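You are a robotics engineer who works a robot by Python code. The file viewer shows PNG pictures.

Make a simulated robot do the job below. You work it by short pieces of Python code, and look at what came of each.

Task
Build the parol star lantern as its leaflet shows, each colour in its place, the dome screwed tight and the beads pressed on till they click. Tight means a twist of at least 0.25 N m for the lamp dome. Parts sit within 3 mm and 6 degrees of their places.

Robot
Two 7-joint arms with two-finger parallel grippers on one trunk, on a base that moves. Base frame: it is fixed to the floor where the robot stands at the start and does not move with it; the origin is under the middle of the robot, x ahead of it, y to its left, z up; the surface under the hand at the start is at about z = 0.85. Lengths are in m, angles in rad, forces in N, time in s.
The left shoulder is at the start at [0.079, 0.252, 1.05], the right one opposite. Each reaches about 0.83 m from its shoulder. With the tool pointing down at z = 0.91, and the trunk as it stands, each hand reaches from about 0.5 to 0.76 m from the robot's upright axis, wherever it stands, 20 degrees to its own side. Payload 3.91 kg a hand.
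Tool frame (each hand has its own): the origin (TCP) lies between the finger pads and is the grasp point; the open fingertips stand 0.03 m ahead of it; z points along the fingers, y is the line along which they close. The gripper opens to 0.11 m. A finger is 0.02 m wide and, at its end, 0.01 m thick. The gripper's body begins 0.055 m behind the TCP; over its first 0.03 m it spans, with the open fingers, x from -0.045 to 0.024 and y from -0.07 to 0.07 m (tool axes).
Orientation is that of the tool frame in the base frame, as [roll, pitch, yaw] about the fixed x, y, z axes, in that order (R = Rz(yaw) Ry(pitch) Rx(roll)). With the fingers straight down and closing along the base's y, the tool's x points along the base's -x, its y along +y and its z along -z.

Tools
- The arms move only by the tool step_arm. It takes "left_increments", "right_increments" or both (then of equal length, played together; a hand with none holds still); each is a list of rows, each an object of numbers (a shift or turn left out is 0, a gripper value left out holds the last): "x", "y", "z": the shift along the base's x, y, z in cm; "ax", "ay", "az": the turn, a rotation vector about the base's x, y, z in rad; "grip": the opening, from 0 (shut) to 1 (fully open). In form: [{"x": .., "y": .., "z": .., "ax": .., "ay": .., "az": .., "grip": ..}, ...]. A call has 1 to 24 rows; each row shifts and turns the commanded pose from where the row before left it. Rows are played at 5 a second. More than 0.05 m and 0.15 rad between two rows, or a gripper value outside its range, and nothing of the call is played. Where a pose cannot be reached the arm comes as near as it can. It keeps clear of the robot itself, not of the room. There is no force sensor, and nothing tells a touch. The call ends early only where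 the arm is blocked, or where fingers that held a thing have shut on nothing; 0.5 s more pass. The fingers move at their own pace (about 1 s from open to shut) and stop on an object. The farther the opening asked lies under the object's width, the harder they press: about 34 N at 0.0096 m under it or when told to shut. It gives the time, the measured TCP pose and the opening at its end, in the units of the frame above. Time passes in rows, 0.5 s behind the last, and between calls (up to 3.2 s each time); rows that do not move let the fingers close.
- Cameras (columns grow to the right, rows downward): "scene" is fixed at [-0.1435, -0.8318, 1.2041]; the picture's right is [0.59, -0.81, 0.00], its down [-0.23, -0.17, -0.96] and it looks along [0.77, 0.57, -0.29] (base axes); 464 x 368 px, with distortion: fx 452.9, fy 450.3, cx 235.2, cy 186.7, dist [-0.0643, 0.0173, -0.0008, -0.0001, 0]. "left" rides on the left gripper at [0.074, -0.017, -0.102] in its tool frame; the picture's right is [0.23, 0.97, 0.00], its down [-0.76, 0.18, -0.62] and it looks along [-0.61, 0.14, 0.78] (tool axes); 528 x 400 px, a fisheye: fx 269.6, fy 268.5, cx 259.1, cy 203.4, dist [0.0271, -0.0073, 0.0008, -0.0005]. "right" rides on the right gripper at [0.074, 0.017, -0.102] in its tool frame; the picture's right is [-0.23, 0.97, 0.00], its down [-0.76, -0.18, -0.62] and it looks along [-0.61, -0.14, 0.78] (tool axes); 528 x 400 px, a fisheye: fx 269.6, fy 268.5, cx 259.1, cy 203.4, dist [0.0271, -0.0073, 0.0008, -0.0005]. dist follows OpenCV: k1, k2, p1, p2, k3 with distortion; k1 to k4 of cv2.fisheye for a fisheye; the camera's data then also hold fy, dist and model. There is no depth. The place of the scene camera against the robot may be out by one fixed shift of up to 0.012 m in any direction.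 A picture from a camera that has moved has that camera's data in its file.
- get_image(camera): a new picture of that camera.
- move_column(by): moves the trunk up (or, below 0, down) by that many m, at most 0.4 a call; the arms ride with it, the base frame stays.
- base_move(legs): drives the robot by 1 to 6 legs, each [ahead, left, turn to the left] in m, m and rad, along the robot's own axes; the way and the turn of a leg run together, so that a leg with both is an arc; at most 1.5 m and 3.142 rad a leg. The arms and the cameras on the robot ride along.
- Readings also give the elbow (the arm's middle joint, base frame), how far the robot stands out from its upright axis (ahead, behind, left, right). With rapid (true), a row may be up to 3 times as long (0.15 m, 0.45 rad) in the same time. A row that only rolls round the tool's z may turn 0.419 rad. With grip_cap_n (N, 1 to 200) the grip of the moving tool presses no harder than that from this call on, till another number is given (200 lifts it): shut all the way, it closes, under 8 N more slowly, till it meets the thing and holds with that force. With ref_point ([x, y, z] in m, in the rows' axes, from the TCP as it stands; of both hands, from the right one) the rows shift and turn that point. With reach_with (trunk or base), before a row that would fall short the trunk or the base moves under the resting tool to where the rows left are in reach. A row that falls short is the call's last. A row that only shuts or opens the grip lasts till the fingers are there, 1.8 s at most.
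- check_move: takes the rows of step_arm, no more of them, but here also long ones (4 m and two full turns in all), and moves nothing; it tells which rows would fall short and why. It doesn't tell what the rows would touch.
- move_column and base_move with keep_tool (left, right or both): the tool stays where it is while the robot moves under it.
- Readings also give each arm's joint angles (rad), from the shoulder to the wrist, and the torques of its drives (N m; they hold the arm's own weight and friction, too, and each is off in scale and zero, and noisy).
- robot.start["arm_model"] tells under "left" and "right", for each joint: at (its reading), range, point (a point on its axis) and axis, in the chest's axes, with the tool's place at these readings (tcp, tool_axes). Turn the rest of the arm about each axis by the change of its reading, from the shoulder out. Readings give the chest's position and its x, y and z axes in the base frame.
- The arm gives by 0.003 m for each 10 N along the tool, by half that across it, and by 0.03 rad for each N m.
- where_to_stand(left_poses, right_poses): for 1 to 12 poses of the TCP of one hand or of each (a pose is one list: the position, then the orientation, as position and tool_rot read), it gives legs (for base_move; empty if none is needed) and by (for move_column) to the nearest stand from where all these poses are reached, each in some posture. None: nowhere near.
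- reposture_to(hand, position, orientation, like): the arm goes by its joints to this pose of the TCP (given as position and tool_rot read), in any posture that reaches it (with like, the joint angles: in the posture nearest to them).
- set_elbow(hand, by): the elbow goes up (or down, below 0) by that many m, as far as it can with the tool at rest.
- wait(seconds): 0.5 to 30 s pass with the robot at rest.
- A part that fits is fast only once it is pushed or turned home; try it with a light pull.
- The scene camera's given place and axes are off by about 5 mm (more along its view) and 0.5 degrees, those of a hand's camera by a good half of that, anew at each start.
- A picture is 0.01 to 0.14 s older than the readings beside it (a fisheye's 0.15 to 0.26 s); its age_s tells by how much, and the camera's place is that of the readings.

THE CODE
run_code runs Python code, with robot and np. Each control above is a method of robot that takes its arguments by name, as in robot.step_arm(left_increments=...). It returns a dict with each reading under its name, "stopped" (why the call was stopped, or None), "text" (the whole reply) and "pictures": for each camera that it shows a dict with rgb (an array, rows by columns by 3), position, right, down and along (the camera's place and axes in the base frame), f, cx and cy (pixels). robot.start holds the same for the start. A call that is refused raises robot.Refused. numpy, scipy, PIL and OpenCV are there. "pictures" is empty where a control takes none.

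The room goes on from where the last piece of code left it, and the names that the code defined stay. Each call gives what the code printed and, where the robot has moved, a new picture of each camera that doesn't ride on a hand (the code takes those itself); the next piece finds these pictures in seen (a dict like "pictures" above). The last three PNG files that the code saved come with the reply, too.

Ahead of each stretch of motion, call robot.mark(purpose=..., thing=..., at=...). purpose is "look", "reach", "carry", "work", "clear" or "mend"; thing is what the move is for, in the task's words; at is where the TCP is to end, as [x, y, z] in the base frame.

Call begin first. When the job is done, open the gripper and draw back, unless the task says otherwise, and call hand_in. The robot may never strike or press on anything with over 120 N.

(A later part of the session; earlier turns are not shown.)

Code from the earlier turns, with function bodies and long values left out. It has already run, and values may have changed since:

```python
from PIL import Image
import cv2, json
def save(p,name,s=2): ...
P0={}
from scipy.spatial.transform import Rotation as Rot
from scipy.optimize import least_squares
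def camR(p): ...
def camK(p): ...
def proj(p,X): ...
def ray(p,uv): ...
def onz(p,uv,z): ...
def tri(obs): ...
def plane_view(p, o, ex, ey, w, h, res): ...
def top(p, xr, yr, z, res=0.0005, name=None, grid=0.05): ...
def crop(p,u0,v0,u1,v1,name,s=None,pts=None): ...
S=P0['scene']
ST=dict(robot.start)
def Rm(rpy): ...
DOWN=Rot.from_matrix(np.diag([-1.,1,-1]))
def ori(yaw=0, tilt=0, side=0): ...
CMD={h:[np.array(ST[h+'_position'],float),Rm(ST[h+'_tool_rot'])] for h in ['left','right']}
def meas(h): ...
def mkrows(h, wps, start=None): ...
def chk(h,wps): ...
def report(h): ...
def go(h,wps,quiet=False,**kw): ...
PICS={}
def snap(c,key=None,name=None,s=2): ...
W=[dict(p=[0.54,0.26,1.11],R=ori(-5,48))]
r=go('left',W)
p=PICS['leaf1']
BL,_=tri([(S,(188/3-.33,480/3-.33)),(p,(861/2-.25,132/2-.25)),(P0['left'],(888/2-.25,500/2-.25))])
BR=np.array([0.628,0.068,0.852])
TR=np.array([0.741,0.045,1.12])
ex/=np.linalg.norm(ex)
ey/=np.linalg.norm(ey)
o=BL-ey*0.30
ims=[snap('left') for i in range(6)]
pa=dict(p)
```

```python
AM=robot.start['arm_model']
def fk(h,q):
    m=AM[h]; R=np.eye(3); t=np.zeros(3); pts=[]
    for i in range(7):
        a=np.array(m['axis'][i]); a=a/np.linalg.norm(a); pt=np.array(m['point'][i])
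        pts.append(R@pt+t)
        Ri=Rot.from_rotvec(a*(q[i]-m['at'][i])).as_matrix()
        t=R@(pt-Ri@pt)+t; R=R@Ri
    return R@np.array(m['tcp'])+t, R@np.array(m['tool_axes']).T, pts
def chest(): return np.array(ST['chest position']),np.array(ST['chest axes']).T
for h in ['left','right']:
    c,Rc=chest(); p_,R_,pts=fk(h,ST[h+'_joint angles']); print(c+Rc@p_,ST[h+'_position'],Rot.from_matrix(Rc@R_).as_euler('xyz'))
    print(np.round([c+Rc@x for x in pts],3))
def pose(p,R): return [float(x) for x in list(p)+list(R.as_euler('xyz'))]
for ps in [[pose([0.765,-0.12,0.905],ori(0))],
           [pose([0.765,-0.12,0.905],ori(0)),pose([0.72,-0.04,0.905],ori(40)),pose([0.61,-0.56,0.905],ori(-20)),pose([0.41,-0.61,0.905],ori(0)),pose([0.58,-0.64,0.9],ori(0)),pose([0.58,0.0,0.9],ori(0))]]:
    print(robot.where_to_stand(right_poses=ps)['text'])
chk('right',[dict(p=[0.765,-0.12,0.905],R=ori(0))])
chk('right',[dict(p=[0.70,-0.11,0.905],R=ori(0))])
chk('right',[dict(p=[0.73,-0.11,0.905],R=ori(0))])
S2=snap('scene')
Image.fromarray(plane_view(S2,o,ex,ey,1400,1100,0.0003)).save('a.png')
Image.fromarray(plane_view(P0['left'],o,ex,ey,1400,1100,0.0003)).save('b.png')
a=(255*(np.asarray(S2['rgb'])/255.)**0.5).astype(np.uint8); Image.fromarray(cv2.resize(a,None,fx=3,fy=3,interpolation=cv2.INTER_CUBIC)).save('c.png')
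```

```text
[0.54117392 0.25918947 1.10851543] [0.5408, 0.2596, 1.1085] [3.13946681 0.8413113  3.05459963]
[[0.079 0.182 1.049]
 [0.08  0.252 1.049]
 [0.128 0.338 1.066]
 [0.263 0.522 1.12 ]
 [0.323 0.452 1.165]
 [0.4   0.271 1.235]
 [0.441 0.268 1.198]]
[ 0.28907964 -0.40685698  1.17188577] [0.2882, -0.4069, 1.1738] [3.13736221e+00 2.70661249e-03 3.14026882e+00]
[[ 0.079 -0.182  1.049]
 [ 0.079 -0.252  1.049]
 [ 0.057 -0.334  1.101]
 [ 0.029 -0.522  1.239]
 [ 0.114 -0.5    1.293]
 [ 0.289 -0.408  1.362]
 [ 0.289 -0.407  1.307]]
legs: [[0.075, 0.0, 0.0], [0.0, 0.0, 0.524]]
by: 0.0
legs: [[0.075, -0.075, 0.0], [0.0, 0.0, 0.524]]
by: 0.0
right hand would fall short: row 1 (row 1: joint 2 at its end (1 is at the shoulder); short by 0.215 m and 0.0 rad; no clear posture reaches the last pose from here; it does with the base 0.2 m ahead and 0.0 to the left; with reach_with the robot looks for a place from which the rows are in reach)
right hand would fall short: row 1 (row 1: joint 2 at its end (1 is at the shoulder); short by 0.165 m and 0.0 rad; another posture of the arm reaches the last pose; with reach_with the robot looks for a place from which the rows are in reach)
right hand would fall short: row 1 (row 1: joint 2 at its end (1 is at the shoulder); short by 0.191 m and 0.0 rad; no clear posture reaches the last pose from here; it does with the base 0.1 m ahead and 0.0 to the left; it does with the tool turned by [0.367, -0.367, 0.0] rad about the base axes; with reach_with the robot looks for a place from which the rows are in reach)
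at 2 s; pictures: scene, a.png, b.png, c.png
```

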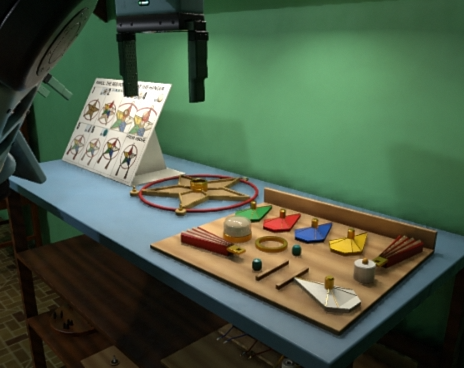

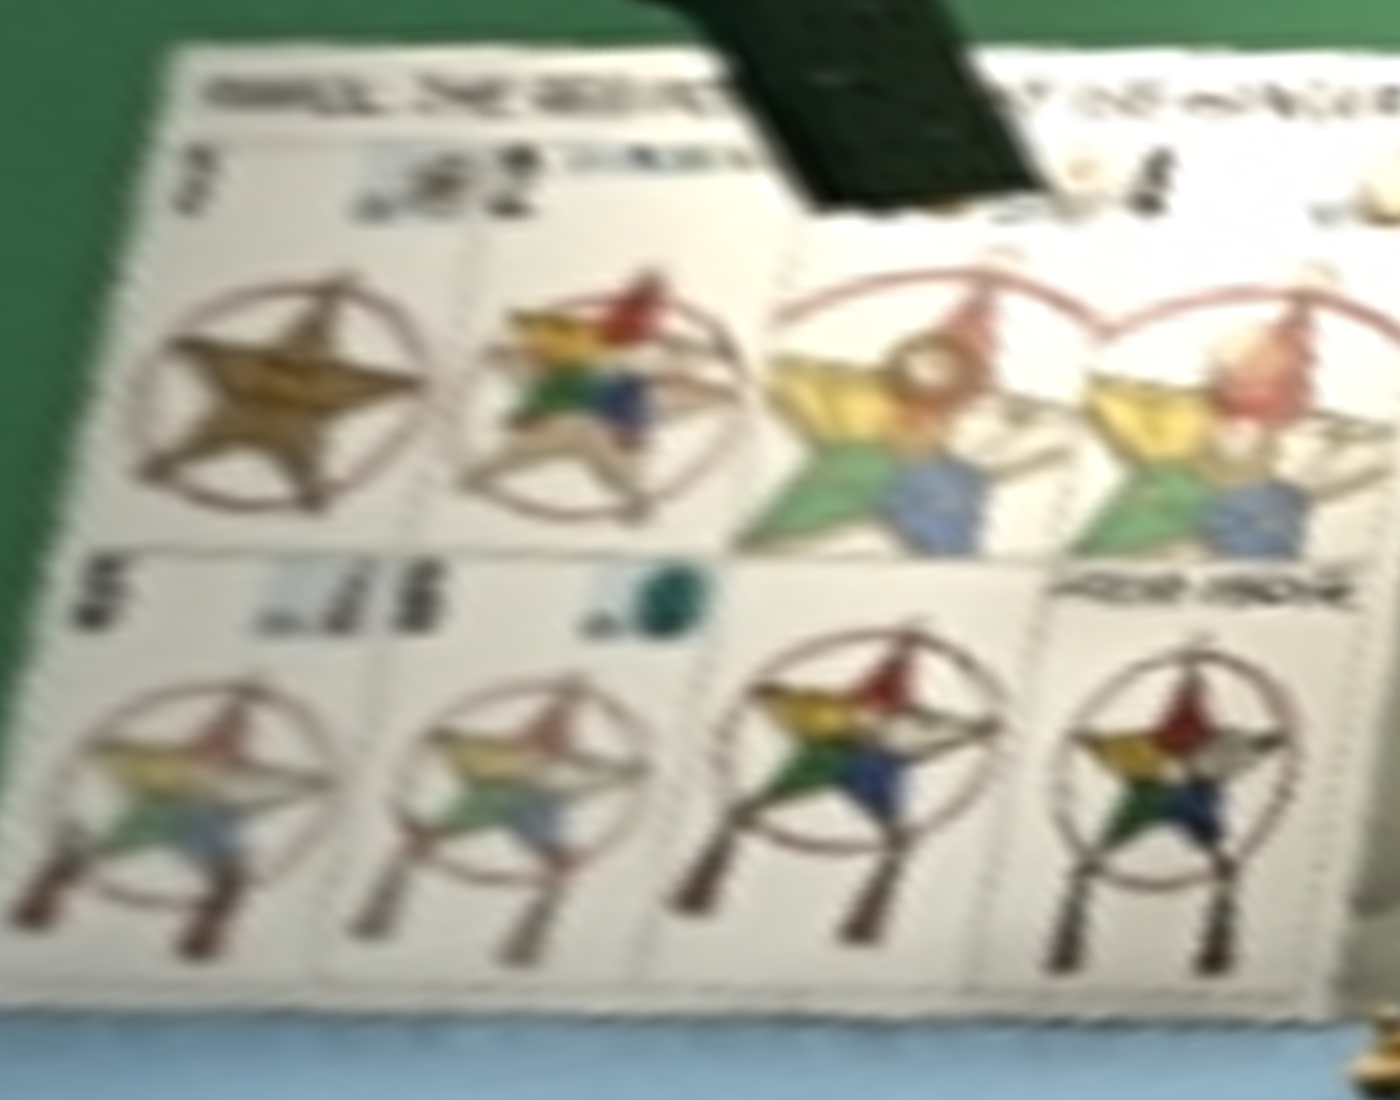

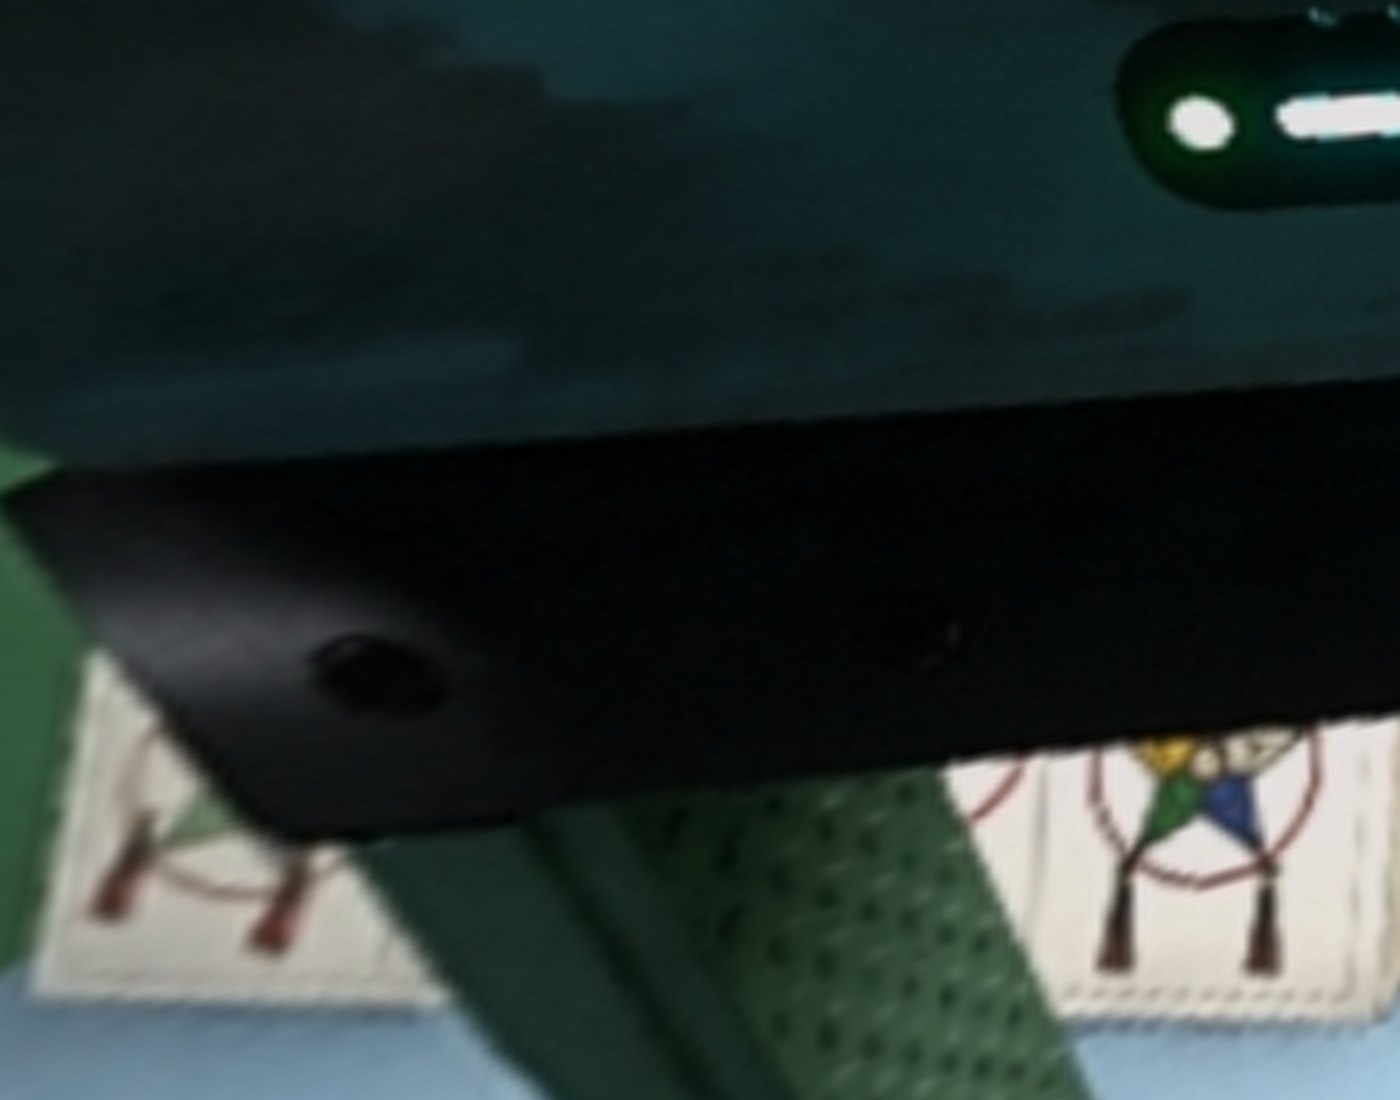

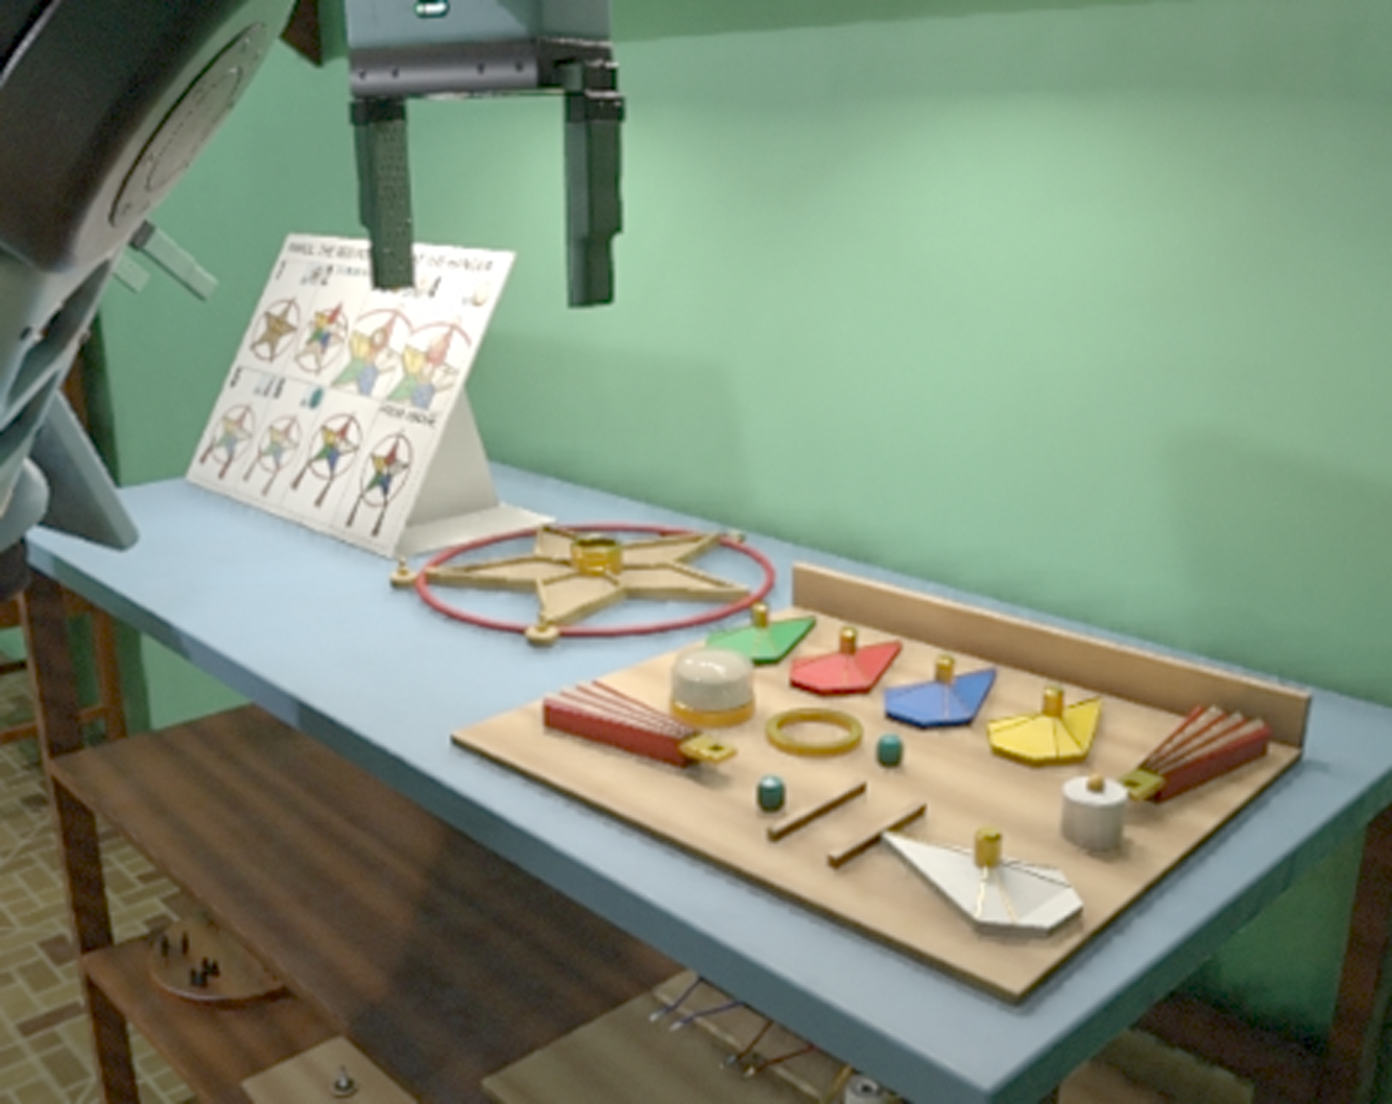

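```python
def gam(p,g=0.5):
    q=dict(p); q['rgb']=(255*(np.asarray(p['rgb'])/255.)**g).astype(np.uint8); return q
top(gam(P0['right']),(-0.1,0.7),(-0.7,0.7),0.2,0.00125,'a.png',grid=0.1)
top(gam(P0['left']),(-0.1,0.7),(-0.7,0.7),0.2,0.00125,'b.png',grid=0.1)
print(onz(P0['right'],np.array([[232,218],[600,181],[900,196]])/2,0.85))
print(onz(P0['left'],np.array([[1000,388],[600,125],[300,22]])/2,0.85))
# shelf edges in scene: intersect with vertical plane of table edge
n=np.array([np.cos(-.162),np.sin(-.162),0])
for uv in [(25,560),(500,835),(52,765),(300,905),(85,955),(200,1040)]:
    d=ray(S,np.array(uv)/3)[0]; t=(0.39-n@S['position'])/(n@d); print(uv,S['position']+t*d)
```

```text
[[ 0.2839767  -0.66150613  0.85      ]
 [ 0.33861249 -0.35003518  0.85      ]
 [ 0.38600711 -0.06722748  0.85      ]]
[[ 0.49404853  0.53808124  0.85      ]
 [ 0.39593211 -0.02056456  0.85      ]
 [ 0.36012442 -0.24026436  0.85      ]]
(25, 560) [0.46496136 0.42701018 0.83078655]
(500, 835) [ 0.34065108 -0.3336127   0.83420163]
(52, 765) [0.46753187 0.44273844 0.60740556]
(300, 905) [ 0.382305   -0.07874299  0.6759793 ]
(85, 955) [0.46666231 0.43741783 0.38465688]
(200, 1040) [0.41958135 0.14934144 0.43359879]
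at 2 s; pictures: a.png, b.png
```

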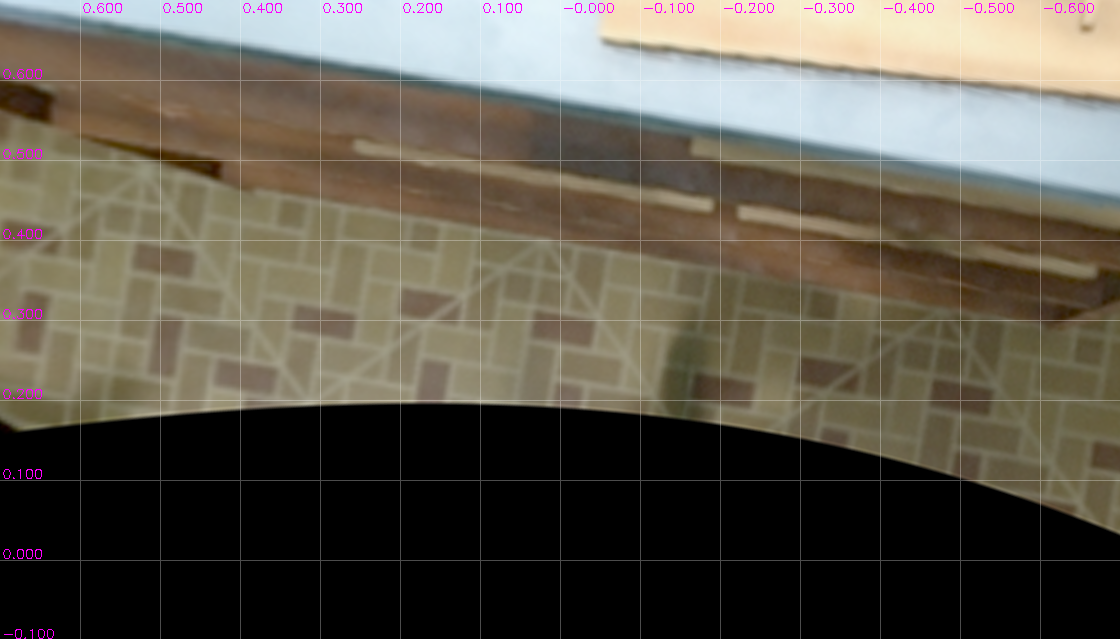

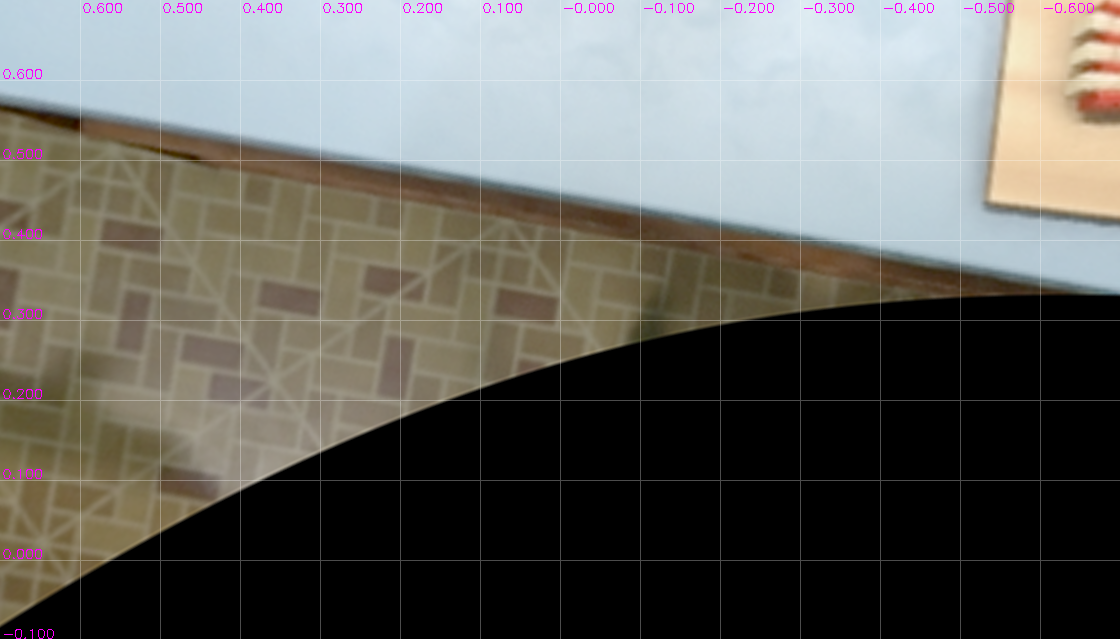

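```python
def _rv(a,t):
    K=np.array([[0,-a[2],a[1]],[a[2],0,-a[0]],[-a[1],a[0],0]]); return np.eye(3)+np.sin(t)*K+(1-np.cos(t))*K@K
AX={h:[np.array(a)/np.linalg.norm(a) for a in AM[h]['axis']] for h in AM}
def fk(h,q):
    m=AM[h]; R=np.eye(3); t=np.zeros(3); pts=[]; axs=[]
    for i in range(7):
        pt=np.array(m['point'][i]); pts.append(R@pt+t); axs.append(R@AX[h][i])
        Ri=_rv(AX[h][i],q[i]-m['at'][i]); t=R@(pt-Ri@pt)+t; R=R@Ri
    return R@np.array(m['tcp'])+t, R@np.array(m['tool_axes']).T, pts, axs
C0,RC0=chest()
def chest_at(bx,by,bh,dz=0):
    Rz=Rot.from_euler('z',bh).as_matrix(); return Rz@C0+[bx,by,dz],Rz@RC0
def ik(h,p,R,q0,ch=None,wm=0.02,free7=False):
    c,Rc=ch if ch else chest(); rg=np.array(AM[h]['range']); 
    if free7: rg[6]=[-20,20]
    mid=rg.mean(1); hw=(rg[:,1]-rg[:,0])/2
    pl=Rc.T@(np.array(p)-c); Rl=Rc.T@R.as_matrix()
    def f(q):
        a,B,_,_=fk(h,q); E=B@Rl.T
        return np.r_[(a-pl)*10,Rot.from_matrix(E).as_rotvec()*3,wm*((q-mid)/hw)**5,0.001*(q-q0)]
    s=least_squares(f,np.clip(q0,rg[:,0]+1e-3,rg[:,1]-1e-3),bounds=(rg[:,0],rg[:,1]),max_nfev=200)
    return s.x,np.linalg.norm(s.fun[:6])/10, c+Rc@fk(h,s.x)[2][3]
PT=dict(g=(0.63,-0.325),y=(0.60,-0.565),w=(0.41,-0.60),cand=(0.5,-0.625),dome=(0.51,-0.367),t1=(0.445,-0.38),t2=(0.58,-0.635),b1=(0.42,-0.47),R=(0.765,-0.12),Y=(0.725,-0.04),C=(0.69,-0.105),P1=(0.54,0.01),P2=(0.51,-0.17))
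q0=np.array([2.3,0.7,1.3,1.5,1.5,-1.7,1.5])
for b in [(0.11,0.0,0.0),(0.07,-0.02,0.25)]:
    print(b,chest_at(*b)[0]+chest_at(*b)[1]@[0.02,-0.252,0])
    for k,v in PT.items():
        for z in [0.905,0.98]:
            q,e,el=ik('right',[*v,z],ori(0),q0,chest_at(*b),free7=True); print(k,z,np.round(q,2),round(e,4),np.round(el,2))
```

```text
(0.11, 0.0, 0.0) [ 0.1894508 -0.251902   1.048912 ]
g 0.905 [ 2.35  1.01 -1.7   1.78  1.68 -1.59  0.77] 0.0 [ 0.39 -0.52  1.09]
g 0.98 [ 2.51  0.97 -1.7   1.72  1.8  -1.71  0.75] 0.0 [ 0.39 -0.51  1.12]
y 0.905 [ 2.29  1.34 -1.62  1.45  1.59 -1.67  0.11] 0.0 [ 0.29 -0.57  1.06]
y 0.98 [ 2.51  1.29 -1.67  1.39  1.62 -1.83  0.1 ] 0.0 [ 0.3  -0.56  1.09]
w 0.905 [-0.73  1.23  1.53  1.93  1.56 -1.8   0.02] 0.0 [ 0.11 -0.58  1.03]
w 0.98 [-0.84  1.3   1.83  1.87  1.65 -1.97  0.04] 0.0 [ 0.13 -0.58  1.05]
cand 0.905 [-0.43  1.5   1.19  1.61  1.54 -1.75 -0.03] 0.0 [ 0.2  -0.59  1.04]
cand 0.98 [-0.23  1.56  1.18  1.55  1.55 -1.95 -0.04] 0.0 [ 0.22 -0.58  1.06]
dome 0.905 [ 0.15  1.98  0.4   2.2   1.84 -1.31  0.76] 0.0 [ 0.27 -0.55  1.17]
dome 0.98 [ 0.32  2.05  0.42  2.14  2.03 -1.43  0.69] 0.0 [ 0.26 -0.54  1.2 ]
t1 0.905 [ 0.05  1.57  0.7   2.4   1.7  -1.7   0.83] 0.0 [ 0.22 -0.58  1.05]
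t1 0.98 [ 0.78  2.03  0.01  2.32  2.06 -1.43  0.67] 0.0 [ 0.19 -0.55  1.2 ]
t2 0.905 [ 2.27  1.39 -1.58  1.28  1.56 -1.69 -0.1 ] 0.0 [ 0.28 -0.57  1.06]
t2 0.98 [ 2.51  1.33 -1.65  1.21  1.55 -1.85 -0.13] 0.0 [ 0.29 -0.57  1.08]
b1 0.905 [-0.66  1.32  1.46  2.29  1.65 -1.78  0.48] 0.0 [ 0.14 -0.58  1.03]
b1 0.98 [-0.72  1.4   1.76  2.22  1.82 -1.96  0.52] 0.0 [ 0.16 -0.58  1.05]
R 0.905 [ 2.3   0.24 -1.73  0.99  1.76 -1.55  0.73] 0.0 [ 0.52 -0.3   1.09]
R 0.98 [ 2.44  0.2  -1.76  0.9   1.87 -1.65  0.68] 0.0 [ 0.51 -0.29  1.14]
Y 0.905 [ 2.31  0.14 -1.72  1.1   1.77 -1.54  0.94] 0.0 [ 0.52 -0.27  1.1 ]
Y 0.98 [ 2.45  0.11 -1.73  1.02  1.89 -1.63  0.89] 0.0 [ 0.51 -0.26  1.14]
C 0.905 [ 2.33  0.39 -1.72  1.43  1.75 -1.52  1.02] 0.0 [ 0.5  -0.35  1.1 ]
C 0.98 [ 2.47  0.37 -1.71  1.36  1.87 -1.62  0.98] 0.0 [ 0.5  -0.34  1.15]
P1 0.905 [ 2.36  0.22 -1.66  1.82  1.76 -1.48  1.58] 0.0 [ 0.51 -0.3   1.12]
P1 0.98 [ 2.48  0.22 -1.57  1.76  1.9  -1.58  1.54] 0.0 [ 0.5  -0.3   1.16]
P2 0.905 [ 2.36  0.8  -1.65  2.24  1.73 -1.53  1.43] 0.0 [ 0.44 -0.47  1.1 ]
P2 0.98 [ 2.5   0.79 -1.56  2.17  1.92 -1.64  1.4 ] 0.0 [ 0.43 -0.47  1.14]
(0.07, -0.02, 0.25) [ 0.20930242 -0.24441453  1.048912  ]
g 0.905 [ 2.31  1.32 -1.62  1.86  1.64 -1.66  0.79] 0.0 [ 0.39 -0.52  1.07]
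g 0.98 [ 2.51  1.28 -1.64  1.8   1.74 -1.81  0.79] 0.0 [ 0.4  -0.52  1.09]
y 0.905 [-0.47  1.48  1.23  1.51  1.52 -1.76  0.11] 0.0 [ 0.3  -0.57  1.04]
y 0.98 [-0.37  1.55  1.34  1.45  1.51 -1.96  0.09] 0.0 [ 0.31 -0.56  1.06]
w 0.905 [-0.85  0.93  1.66  1.94  1.56 -1.8  -0.02] 0.0 [ 0.11 -0.56  1.03]
w 0.98 [-0.98  0.98  1.94  1.88  1.68 -1.94 -0.01] 0.0 [ 0.12 -0.57  1.06]
cand 0.905 [-0.75  1.2   1.57  1.64  1.5  -1.8  -0.06] 0.0 [ 0.2  -0.58  1.03]
cand 0.98 [-0.87  1.27  1.86  1.58  1.53 -1.98 -0.06] 0.0 [ 0.22 -0.58  1.05]
dome 0.905 [-0.52  1.45  1.29  2.26  1.65 -1.76  0.83] 0.0 [ 0.28 -0.57  1.04]
dome 0.98 [-0.49  1.52  1.5   2.19  1.82 -1.94  0.87] 0.0 [ 0.3  -0.56  1.05]
t1 0.905 [-0.71  1.25  1.53  2.45  1.69 -1.79  0.82] 0.0 [ 0.22 -0.58  1.03]
t1 0.98 [-0.77  1.34  1.85  2.37  1.91 -1.95  0.87] 0.0 [ 0.24 -0.58  1.05]
t2 0.905 [-0.54  1.45  1.33  1.33  1.46 -1.77 -0.12] 0.0 [ 0.28 -0.57  1.04]
t2 0.98 [-0.53  1.52  1.54  1.26  1.41 -1.98 -0.14] 0.0 [ 0.3  -0.57  1.05]
b1 0.905 [-0.82  1.01  1.64  2.32  1.65 -1.8   0.44] 0.0 [ 0.14 -0.57  1.02]
b1 0.98 [-0.93  1.08  1.97  2.25  1.84 -1.94  0.48] 0.0 [ 0.15 -0.57  1.05]
R 0.905 [ 2.31  0.57 -1.74  1.14  1.73 -1.56  0.81] 0.0 [ 0.53 -0.32  1.09]
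R 0.98 [ 2.46  0.53 -1.78  1.06  1.83 -1.66  0.77] 0.0 [ 0.52 -0.31  1.14]
Y 0.905 [ 2.32  0.46 -1.73  1.24  1.75 -1.54  1.01] 0.0 [ 0.54 -0.28  1.1 ]
Y 0.98 [ 2.46  0.42 -1.76  1.16  1.85 -1.64  0.97] 0.0 [ 0.53 -0.28  1.14]
C 0.905 [ 2.34  0.69 -1.72  1.53  1.72 -1.55  1.08] 0.0 [ 0.52 -0.36  1.1 ]
C 0.98 [ 2.49  0.66 -1.73  1.47  1.83 -1.65  1.05] 0.0 [ 0.51 -0.35  1.14]
P1 0.905 [ 2.36  0.5  -1.68  1.91  1.74 -1.51  1.65] 0.0 [ 0.53 -0.3   1.11]
P1 0.98 [ 2.49  0.49 -1.61  1.85  1.89 -1.6   1.61] 0.0 [ 0.52 -0.3   1.15]
P2 0.905 [ 2.35  1.09 -1.64  2.31  1.72 -1.59  1.47] 0.0 [ 0.45 -0.47  1.08]
P2 0.98 [ 2.51  1.06 -1.56  2.24  1.92 -1.71  1.46] 0.0 [ 0.45 -0.47  1.12]
at 2 s; pictures: none, as the robot has not moved
```

```python
def ik(h,p,R,q0,ch=None,wm=0.02,free7=False,main=True):
    c,Rc=ch if ch else chest(); rg=np.array(AM[h]['range']); 
    if free7: rg[6]=[-20,20]
    mid=rg.mean(1); hw=(rg[:,1]-rg[:,0])/2
    if main: rg[0,0]=1.0; rg[1,1]=1.5
    pl=Rc.T@(np.array(p)-c); Rl=Rc.T@R.as_matrix()
    def f(q):
        a,B,_,_=fk(h,q); E=B@Rl.T
        return np.r_[(a-pl)*10,Rot.from_matrix(E).as_rotvec()*3,wm*((q-mid)/hw)**5,0.001*(q-q0)]
    s=least_squares(f,np.clip(q0,rg[:,0]+1e-3,rg[:,1]-1e-3),bounds=(rg[:,0],rg[:,1]),max_nfev=200)
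    return s.x,np.linalg.norm(s.fun[:6])/10, c+Rc@fk(h,s.x)[2][3]
q0=np.array([2.3,0.7,-1.7,1.5,1.7,-1.6,0.8])
for b in [(0.14,-0.02,-0.16),(0.125,-0.02,-0.08)]:
    print(b,chest_at(*b)[0]+chest_at(*b)[1]@[0.02,-0.252,0], n[:2]@b[:2])
    for k,v in PT.items():
        for z in [0.905,1.0]:
            q,e,el=ik('right',[*v,z],ori(0),q0,chest_at(*b),free7=True); print(k,z,np.round(q,2),round(e,4),np.round(el,2))
```

```text
(0.14, -0.02, -0.16) [ 0.17830342 -0.28134249  1.048912  ] 0.14139278100549574
g 0.905 [ 2.35  0.76 -1.72  1.75  1.72 -1.54  0.82] 0.0 [ 0.4  -0.53  1.1 ]
g 1.0 [ 2.54  0.73 -1.7   1.67  1.87 -1.68  0.78] 0.0 [ 0.39 -0.52  1.15]
y 0.905 [ 2.34  1.14 -1.7   1.5   1.65 -1.62  0.19] 0.0 [ 0.29 -0.59  1.08]
y 1.0 [ 2.57  1.08 -1.75  1.41  1.73 -1.79  0.16] 0.0 [ 0.3  -0.58  1.12]
w 0.905 [ 2.97  1.5  -2.28  1.84  1.66 -1.76  0.16] 0.0575 [ 0.17 -0.61  1.07]
w 1.0 [ 2.97  1.5  -1.98  1.8   1.73 -2.01  0.17] 0.0373 [ 0.17 -0.61  1.08]
cand 0.905 [ 2.24  1.45 -1.54  1.68  1.59 -1.69  0.07] 0.0 [ 0.19 -0.62  1.06]
cand 1.0 [ 2.54  1.38 -1.6   1.59  1.65 -1.92  0.06] 0.0 [ 0.21 -0.61  1.08]
dome 0.905 [ 2.36  1.12 -1.66  2.2   1.7  -1.6   0.91] 0.0 [ 0.3  -0.59  1.08]
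dome 1.0 [ 2.56  1.08 -1.59  2.1   1.91 -1.76  0.9 ] 0.0 [ 0.3  -0.58  1.12]
t1 0.905 [ 2.32  1.31 -1.58  2.4   1.72 -1.64  0.94] 0.0 [ 0.24 -0.61  1.07]
t1 1.0 [ 2.54  1.25 -1.49  2.3   1.98 -1.82  0.95] 0.0 [ 0.25 -0.6   1.1 ]
t2 0.905 [ 2.33  1.2  -1.69  1.35  1.62 -1.64 -0.01] 0.0 [ 0.27 -0.6   1.07]
t2 1.0 [ 2.57  1.14 -1.76  1.26  1.68 -1.82 -0.05] 0.0 [ 0.28 -0.59  1.11]
b1 0.905 [ 2.97  1.5  -2.25  2.3   1.71 -1.67  0.62] 0.0164 [ 0.17 -0.61  1.07]
b1 1.0 [ 2.4   1.5  -1.34  2.23  1.9  -1.94  0.64] 0.0 [ 0.18 -0.61  1.07]
R 0.905 [ 2.29 -0.03 -1.71  0.83  1.77 -1.56  0.69] 0.0 [ 0.51 -0.29  1.09]
R 1.0 [ 2.45 -0.1  -1.73  0.67  1.91 -1.69  0.6 ] 0.0 [ 0.5  -0.27  1.14]
Y 0.905 [ 2.3  -0.13 -1.68  0.93  1.77 -1.56  0.89] 0.0 [ 0.51 -0.26  1.09]
Y 1.0 [ 2.47 -0.18 -1.68  0.79  1.91 -1.68  0.81] 0.0 [ 0.5  -0.24  1.15]
C 0.905 [ 2.33  0.13 -1.71  1.32  1.78 -1.51  1.  ] 0.0 [ 0.5  -0.35  1.11]
C 1.0 [ 2.5   0.11 -1.68  1.22  1.92 -1.63  0.95] 0.0 [ 0.49 -0.34  1.16]
P1 0.905 [ 2.36 -0.02 -1.63  1.71  1.77 -1.48  1.55] 0.0 [ 0.51 -0.3   1.12]
P1 1.0 [ 2.52 -0.02 -1.52  1.62  1.94 -1.6   1.5 ] 0.0 [ 0.49 -0.29  1.17]
P2 0.905 [ 2.37  0.54 -1.65  2.17  1.75 -1.49  1.46] 0.0 [ 0.45 -0.47  1.11]
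P2 1.0 [ 2.52  0.53 -1.51  2.08  1.97 -1.63  1.4 ] 0.0 [ 0.43 -0.47  1.16]
(0.125, -0.02, -0.08) [ 0.18406602 -0.27744563  1.048912  ] 0.126589180914682
g 0.905 [ 2.36  0.87 -1.71  1.78  1.71 -1.56  0.82] 0.0 [ 0.4  -0.53  1.09]
g 1.0 [ 2.55  0.82 -1.7   1.69  1.86 -1.7   0.79] 0.0 [ 0.4  -0.52  1.14]
y 0.905 [ 2.33  1.24 -1.67  1.51  1.63 -1.64  0.19] 0.0 [ 0.29 -0.59  1.07]
y 1.0 [ 2.57  1.18 -1.73  1.42  1.7  -1.83  0.16] 0.0 [ 0.3  -0.58  1.11]
w 0.905 [ 2.97  1.5  -2.29  1.74  1.66 -1.81  0.15] 0.0851 [ 0.2  -0.61  1.07]
w 1.0 [ 2.97  1.5  -2.    1.72  1.7  -2.01  0.16] 0.0681 [ 0.2  -0.61  1.08]
cand 0.905 [ 2.97  1.5  -2.3   1.65  1.63 -1.67  0.05] 0.009 [ 0.2  -0.61  1.07]
cand 1.0 [ 2.47  1.47 -1.49  1.59  1.61 -1.97  0.05] 0.0 [ 0.22 -0.61  1.07]
dome 0.905 [ 2.34  1.22 -1.64  2.21  1.69 -1.63  0.91] 0.0 [ 0.3  -0.59  1.07]
dome 1.0 [ 2.56  1.17 -1.58  2.12  1.9  -1.8   0.9 ] 0.0 [ 0.3  -0.58  1.11]
t1 0.905 [ 2.27  1.41 -1.52  2.42  1.71 -1.67  0.93] 0.0 [ 0.24 -0.61  1.06]
t1 1.0 [ 2.52  1.34 -1.45  2.31  1.97 -1.86  0.95] 0.0 [ 0.25 -0.6   1.09]
t2 0.905 [ 2.32  1.3  -1.65  1.36  1.6  -1.66 -0.02] 0.0 [ 0.27 -0.6   1.07]
t2 1.0 [ 2.57  1.23 -1.72  1.27  1.63 -1.85 -0.05] 0.0 [ 0.29 -0.59  1.1 ]
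b1 0.905 [ 2.97  1.5  -2.25  2.27  1.71 -1.72  0.67] 0.0417 [ 0.2  -0.61  1.07]
b1 1.0 [ 2.97  1.5  -1.9   2.19  1.92 -1.97  0.67] 0.0224 [ 0.2  -0.61  1.08]
R 0.905 [ 2.3   0.08 -1.73  0.89  1.78 -1.55  0.72] 0.0 [ 0.51 -0.3   1.09]
R 1.0 [ 2.46  0.01 -1.76  0.74  1.91 -1.68  0.64] 0.0 [ 0.5  -0.28  1.15]
Y 0.905 [ 2.3  -0.03 -1.71  0.98  1.78 -1.54  0.92] 0.0 [ 0.51 -0.27  1.1 ]
Y 1.0 [ 2.47 -0.07 -1.71  0.86  1.92 -1.67  0.84] 0.0 [ 0.5  -0.25  1.15]
C 0.905 [ 2.34  0.23 -1.72  1.36  1.77 -1.51  1.02] 0.0 [ 0.5  -0.35  1.11]
C 1.0 [ 2.5   0.2  -1.69  1.26  1.92 -1.63  0.96] 0.0 [ 0.49 -0.34  1.16]
P1 0.905 [ 2.36  0.07 -1.64  1.74  1.77 -1.48  1.57] 0.0 [ 0.51 -0.3   1.12]
P1 1.0 [ 2.51  0.07 -1.53  1.65  1.94 -1.6   1.52] 0.0 [ 0.49 -0.29  1.17]
P2 0.905 [ 2.37  0.63 -1.66  2.19  1.75 -1.51  1.47] 0.0 [ 0.45 -0.47  1.11]
P2 1.0 [ 2.53  0.62 -1.53  2.1   1.97 -1.64  1.42] 0.0 [ 0.44 -0.47  1.16]
at 2 s; pictures: none, as the robot has not moved
```

```python
robot.mark(purpose='reach',thing='red point',at=[0.62,-0.405,0.97])
r=robot.move_column(by=0.12,keep_tool='both'); ST.update(r); print(r['text'])
```

```text
time_s: 4.7
left_position: [0.541, 0.2583, 1.1078]
left_tool_rot: [3.139, 0.838, 3.056]
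left_finger_gap: 0.1099
left_joint angles: [2.164, 1.073, -1.583, 2.171, -2.147, 1.227, -2.018]
left_joint torques: [12.32, -1.36, 7.84, -1.96, -0.55, -0.47, -0.05]
left_elbow: [0.235, 0.533, 1.209]
right_position: [0.2879, -0.4065, 1.1719]
right_tool_rot: [3.14, 0.001, -3.141]
right_finger_gap: 0.1097
right_joint angles: [0.843, 1.983, 0.01, 2.22, 2.161, -1.696, 0.597]
right_joint torques: [4.36, 10.95, 6.44, -3.94, 0.15, -0.08, -0.09]
right_elbow: [0.0237, -0.556, 1.3044]
trunk travel left (down, up): [-0.432, 0.082]
robot x, y, heading: [-0.0017, 0.0017, -0.003]
stands out: [0.575, 0.28, 0.595, 0.637]
chest position: [0.037, -0.001, 1.1803]
chest axes: [[0.9197, 0.0, -0.3927], [0.0, 1.0, 0.0001], [0.3927, 0.0, 0.9197]]
at 5 s; pictures: scene
```

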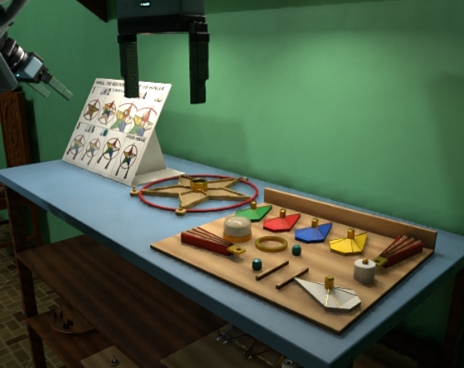

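```python
C0,RC0=chest()
for h in CMD: CMD[h]=list(meas(h))
q0=np.array([1.6,0.9,-1.2,1.5,1.7,-1.6,0.8])
for b in [(0.15,-0.01,-0.08)]:
    print(b,chest_at(*b)[0]+chest_at(*b)[1]@[0.02,-0.252,0], n[:2]@b[:2])
    for k,v in PT.items():
        for z in [0.905,1.0]:
            q,e,el=ik('right',[*v,z],ori(0),q0,chest_at(*b),free7=True,main=False); print(k,z,np.round(q,2),round(e,4),np.round(el,2))
    for pp,RR in [([0.53,0.17,1.0],ori(-55,35)),([0.55,0.18,1.02],ori(-60,35)),([0.57,0.0,0.9],ori(-30,10))]:
        q,e,el=ik('left',pp,RR,np.array(ST['left_joint angles']),chest_at(*b),main=False); print('left',np.round(q,2),e,el)
pr=snap('right'); top(gam(pr),(-0.1,0.7),(-0.7,0.7),0.3,0.00125,'a.png',grid=0.1)
```

```text
(0.15, -0.01, -0.08) [ 0.18499842 -0.26661763  1.1724208 ] 0.14964892432042096
g 0.905 [ 1.89  0.88 -1.69  1.76  1.48 -1.4   0.81] 0.0 [ 0.4  -0.52  1.15]
g 1.0 [ 2.15  0.89 -1.76  1.78  1.67 -1.5   0.8 ] 0.0 [ 0.39 -0.52  1.21]
y 0.905 [ 1.79  1.23 -1.56  1.46  1.53 -1.4   0.15] 0.0 [ 0.3  -0.58  1.15]
y 1.0 [ 2.12  1.25 -1.71  1.49  1.62 -1.57  0.16] 0.0 [ 0.29 -0.58  1.19]
w 0.905 [ 1.1   1.83 -1.12  1.95  1.62 -1.12  0.08] 0.0 [ 0.13 -0.59  1.23]
w 1.0 [ 1.03  1.97 -0.85  1.98  1.8  -1.28  0.02] 0.0 [ 0.11 -0.58  1.27]
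cand 0.905 [ 1.45  1.53 -1.26  1.63  1.54 -1.36  0.02] 0.0 [ 0.2  -0.6   1.16]
cand 1.0 [ 1.75  1.56 -1.29  1.66  1.57 -1.63  0.02] 0.0 [ 0.19 -0.6   1.17]
dome 0.905 [ 1.79  1.24 -1.62  2.18  1.39 -1.42  0.88] 0.0 [ 0.29 -0.58  1.15]
dome 1.0 [ 2.15  1.26 -1.71  2.21  1.63 -1.56  0.87] 0.0 [ 0.29 -0.58  1.19]
t1 0.905 [ 1.62  1.43 -1.49  2.38  1.34 -1.42  0.89] 0.0 [ 0.23 -0.6   1.15]
t1 1.0 [ 2.05  1.45 -1.59  2.42  1.62 -1.61  0.88] 0.0 [ 0.23 -0.6   1.18]
t2 0.905 [ 1.76  1.29 -1.53  1.3   1.56 -1.4  -0.06] 0.0 [ 0.28 -0.59  1.15]
t2 1.0 [ 2.11  1.31 -1.69  1.33  1.6  -1.59 -0.05] 0.0 [ 0.27 -0.59  1.18]
b1 0.905 [ 0.66  1.77 -0.66  2.29  1.45 -1.15  0.57] 0.0 [ 0.17 -0.6   1.22]
b1 1.0 [ 0.77  1.94 -0.51  2.32  1.75 -1.25  0.48] 0.0 [ 0.15 -0.58  1.28]
R 0.905 [ 1.88  0.1  -1.67  0.89  1.57 -1.43  0.72] 0.0 [ 0.52 -0.3   1.14]
R 1.0 [ 2.08  0.11 -1.74  0.93  1.75 -1.51  0.73] 0.0 [ 0.52 -0.3   1.2 ]
Y 0.905 [ 1.88  0.   -1.68  1.    1.56 -1.43  0.92] 0.0 [ 0.52 -0.26  1.14]
Y 1.0 [ 2.09  0.01 -1.73  1.04  1.75 -1.5   0.93] 0.0 [ 0.52 -0.27  1.21]
C 0.905 [ 1.92  0.26 -1.72  1.36  1.55 -1.4   1.03] 0.0 [ 0.51 -0.35  1.15]
C 1.0 [ 2.13  0.26 -1.75  1.39  1.75 -1.46  1.02] 0.0 [ 0.51 -0.35  1.22]
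P1 0.905 [ 1.93  0.09 -1.76  1.75  1.5  -1.39  1.6 ] 0.0 [ 0.52 -0.29  1.15]
P1 1.0 [ 2.17  0.09 -1.71  1.78  1.74 -1.41  1.58] 0.0 [ 0.51 -0.29  1.23]
P2 0.905 [ 1.92  0.65 -1.77  2.19  1.4  -1.4   1.47] 0.0 [ 0.45 -0.47  1.15]
P2 1.0 [ 2.19  0.66 -1.74  2.22  1.68 -1.44  1.45] 0.0 [ 0.44 -0.47  1.23]
left [ 1.49  1.32 -1.12  2.51 -1.82  1.07 -2.82] 0.010327312139994467 [0.35339414 0.54182391 1.13293684]
left [ 1.99  1.36 -1.58  2.45 -1.65  0.97 -2.99] 4.41943530114775e-05 [0.34919677 0.54607751 1.17419068]
left [ 1.92  0.42 -1.78  2.01 -1.88  1.32 -1.94] 1.2628488837929897e-06 [0.5480569  0.31888921 1.14882796]
at 5 s; pictures: a.png
```

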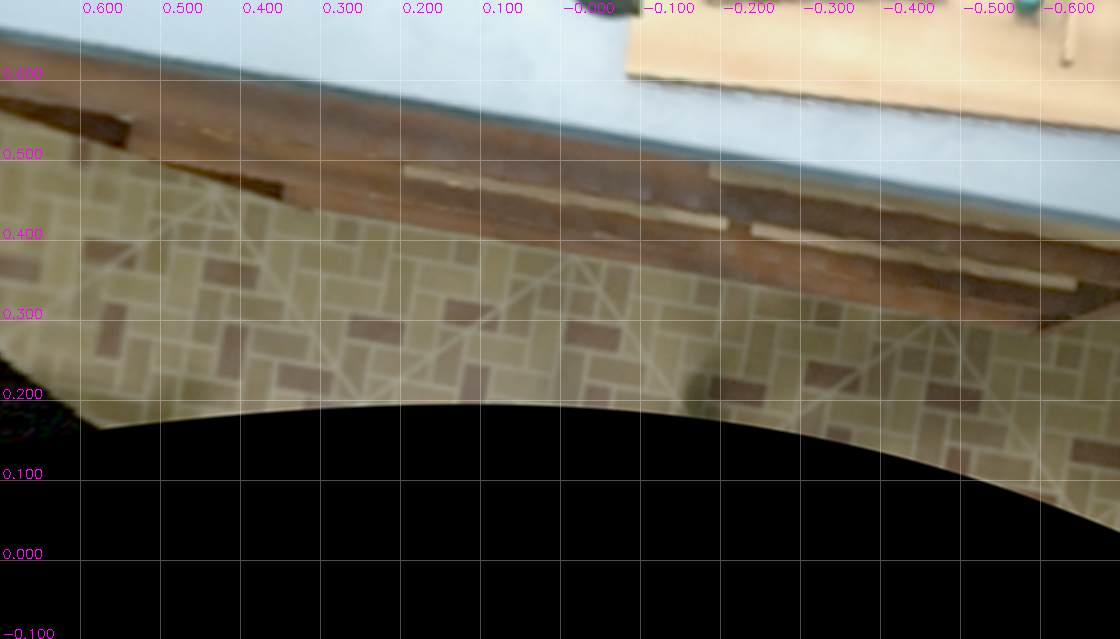

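```python
W=[dict(p=[0.545,0.17,1.03],R=ori(-50,27))]
print(ik('left',W[0]['p'],W[0]['R'],np.array(ST['left_joint angles']),chest_at(0.15,-0.01,-0.08),main=False))
r=chk('left',W)
if 'every row' in r['text']:
    robot.mark(purpose='reach',thing='star frame',at=W[0]['p'])
    go('left',W)
    robot.mark(purpose='reach',thing='red point',at=[0.62,-0.405,0.97])
    r=robot.base_move(legs=[[0.15,-0.005,-0.08]],keep_tool='left'); ST.update(r); print(r['text'])
    for h in CMD: CMD[h]=list(meas(h))
    snap('left','L1','a.png'); snap('right','R1','b.png')
```

```text
(array([ 2.05078551,  1.22942952, -1.54354546,  2.48011767, -1.69532237,
        1.19160336, -2.64365143]), np.float64(4.562488013831861e-05), array([0.38828812, 0.52722377, 1.18399554]))
every row is in reach
left t 6.5 pos [0.5456 0.1686 1.0327] err mm [ 0.6 -1.4  2.7] rot err deg [-0.27  0.08 -0.46] gap 0.1099 
  q [2.059, 0.834, -1.595, 1.836, -1.564, 1.122, -3.005] tau [14.53, -0.49, 7.86, -1.75, -0.2, -0.68, 0.0] stopped None
time_s: 12.6
left_position: [0.5452, 0.1689, 1.0326]
left_tool_rot: [-3.139, 0.472, 2.264]
left_finger_gap: 0.1099
left_joint angles: [2.129, 1.175, -1.621, 2.4, -1.667, 1.157, -2.684]
left_joint torques: [9.96, -1.76, 6.16, -1.81, -0.16, -0.55, -0.01]
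left_elbow: [0.3749, 0.5244, 1.193]
right_position: [0.389, -0.4355, 1.1719]
right_tool_rot: [3.139, 0.002, 3.071]
right_finger_gap: 0.1097
right_joint angles: [0.852, 1.986, 0.014, 2.217, 2.168, -1.702, 0.595]
right_joint torques: [4.07, 10.63, 5.94, -3.72, 0.02, 0.02, -0.03]
right_elbow: [0.1133, -0.5648, 1.3025]
trunk travel left (down, up): [-0.431, 0.083]
robot x, y, heading: [0.1247, -0.0077, -0.069]
stands out: [0.463, 0.28, 0.61, 0.636]
chest position: [0.1665, -0.0118, 1.1792]
chest axes: [[0.9161, -0.0645, -0.3956], [0.0702, 0.9975, 0.0], [0.3947, -0.0278, 0.9184]]
stopped in leg 1: the robot was blocked (the scanner: something stands in the base's way); the commanded pose is now the measured one
at 13 s; pictures: scene, a.png, b.png
```

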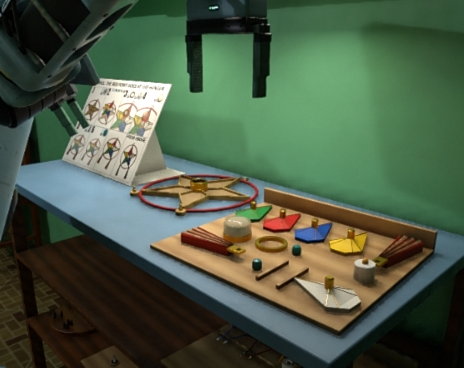

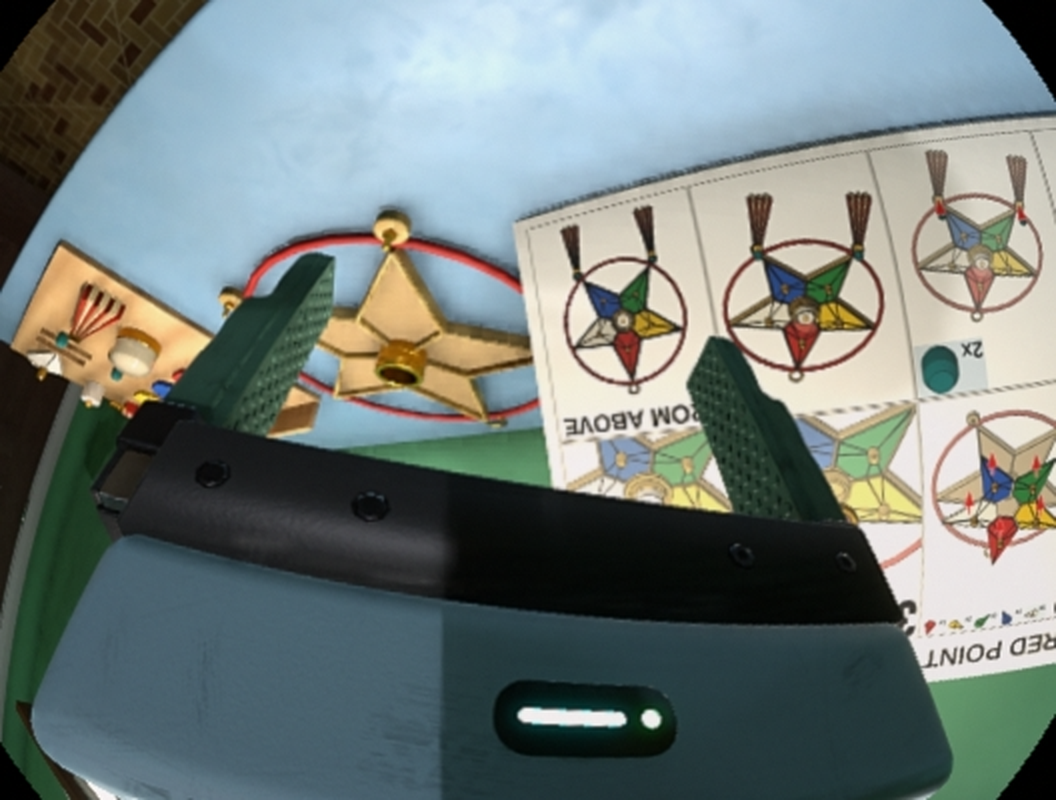

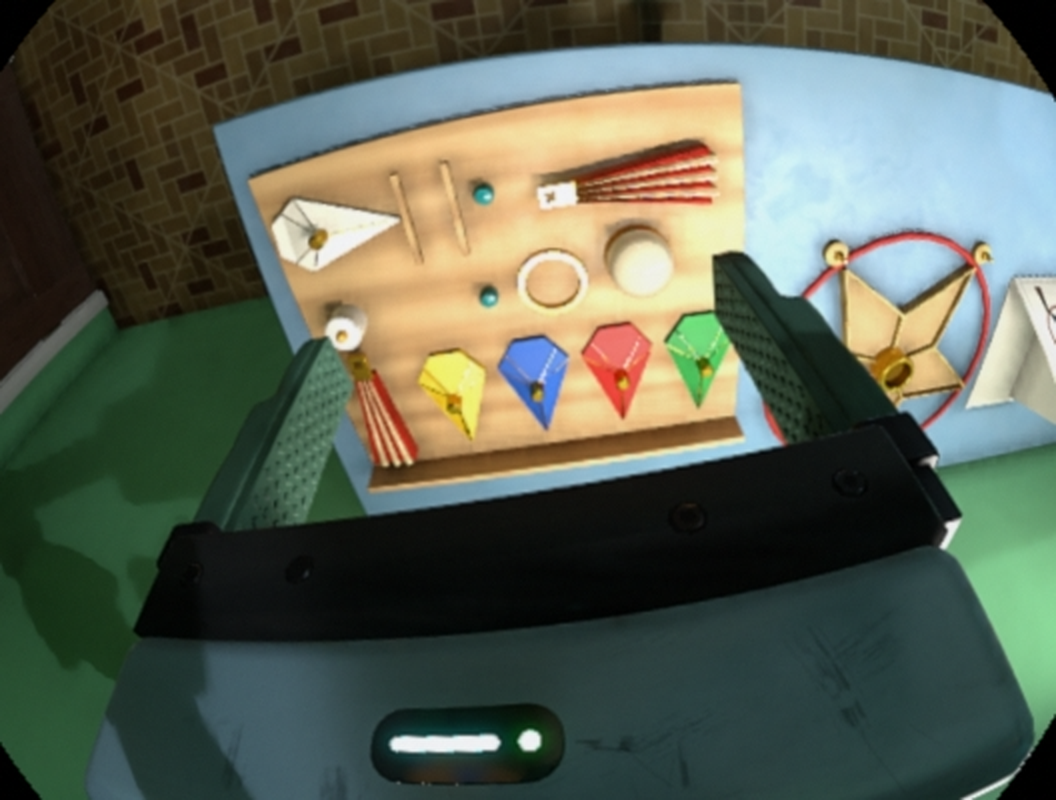

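```python
def snapavg(c,key=None,name=None,N=4,s=2):
    ims=[snap(c) for i in range(N)]; p=ims[-1]; p['rgb']=np.mean([q['rgb'] for q in ims],0).round().astype(np.uint8)
    if key: PICS[key]=p
    if name: save(p,name,s)
    return p
L1=snapavg('left','L1'); R1=snapavg('right','R1'); S=snapavg('scene','S0')
Image.fromarray(plane_view(L1,o+ex*0.1+ey*0.15,ex,ey,1650,800,0.0002)).save('a.png')
top(R1,(0.33,0.75),(-0.70,-0.24),0.862,0.0004,'b.png')
crop(S,170,190,440,320,'c.png',s=6)
for k in ['R','Y','w','b1','t1']:
    for z in [0.905,0.97]:
        q,e,el=ik('right',[*PT[k],z],ori(0),q0,free7=True,main=False); print(k,z,np.round(q,2),round(e,4),np.round(el,2))
```

```text
R 0.905 [ 1.87  0.04 -1.65  0.73  1.56 -1.44  0.62] 0.0 [ 0.5  -0.27  1.13]
R 0.97 [ 2.01  0.06 -1.7   0.78  1.69 -1.5   0.64] 0.0 [ 0.5  -0.28  1.18]
Y 0.905 [ 1.88 -0.04 -1.66  0.87  1.55 -1.44  0.84] 0.0 [ 0.5  -0.25  1.14]
Y 0.97 [ 2.02 -0.02 -1.71  0.91  1.69 -1.49  0.85] 0.0 [ 0.5  -0.25  1.18]
w 0.905 [ 1.04  1.79 -1.03  1.9   1.62 -1.15  0.08] 0.0 [ 0.13 -0.59  1.22]
w 0.97 [ 0.96  1.9  -0.83  1.93  1.75 -1.24  0.05] 0.0 [ 0.12 -0.58  1.26]
b1 0.905 [ 0.45  1.77 -0.44  2.24  1.48 -1.14  0.57] 0.0 [ 0.17 -0.59  1.22]
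b1 0.97 [ 0.6   1.89 -0.42  2.27  1.68 -1.21  0.51] 0.0 [ 0.15 -0.58  1.27]
t1 0.905 [ 1.67  1.4  -1.52  2.32  1.36 -1.42  0.87] 0.0 [ 0.23 -0.59  1.15]
t1 0.97 [ 1.96  1.42 -1.6   2.36  1.54 -1.54  0.86] 0.0 [ 0.22 -0.59  1.17]
at 13 s; pictures: a.png, b.png, c.png
```

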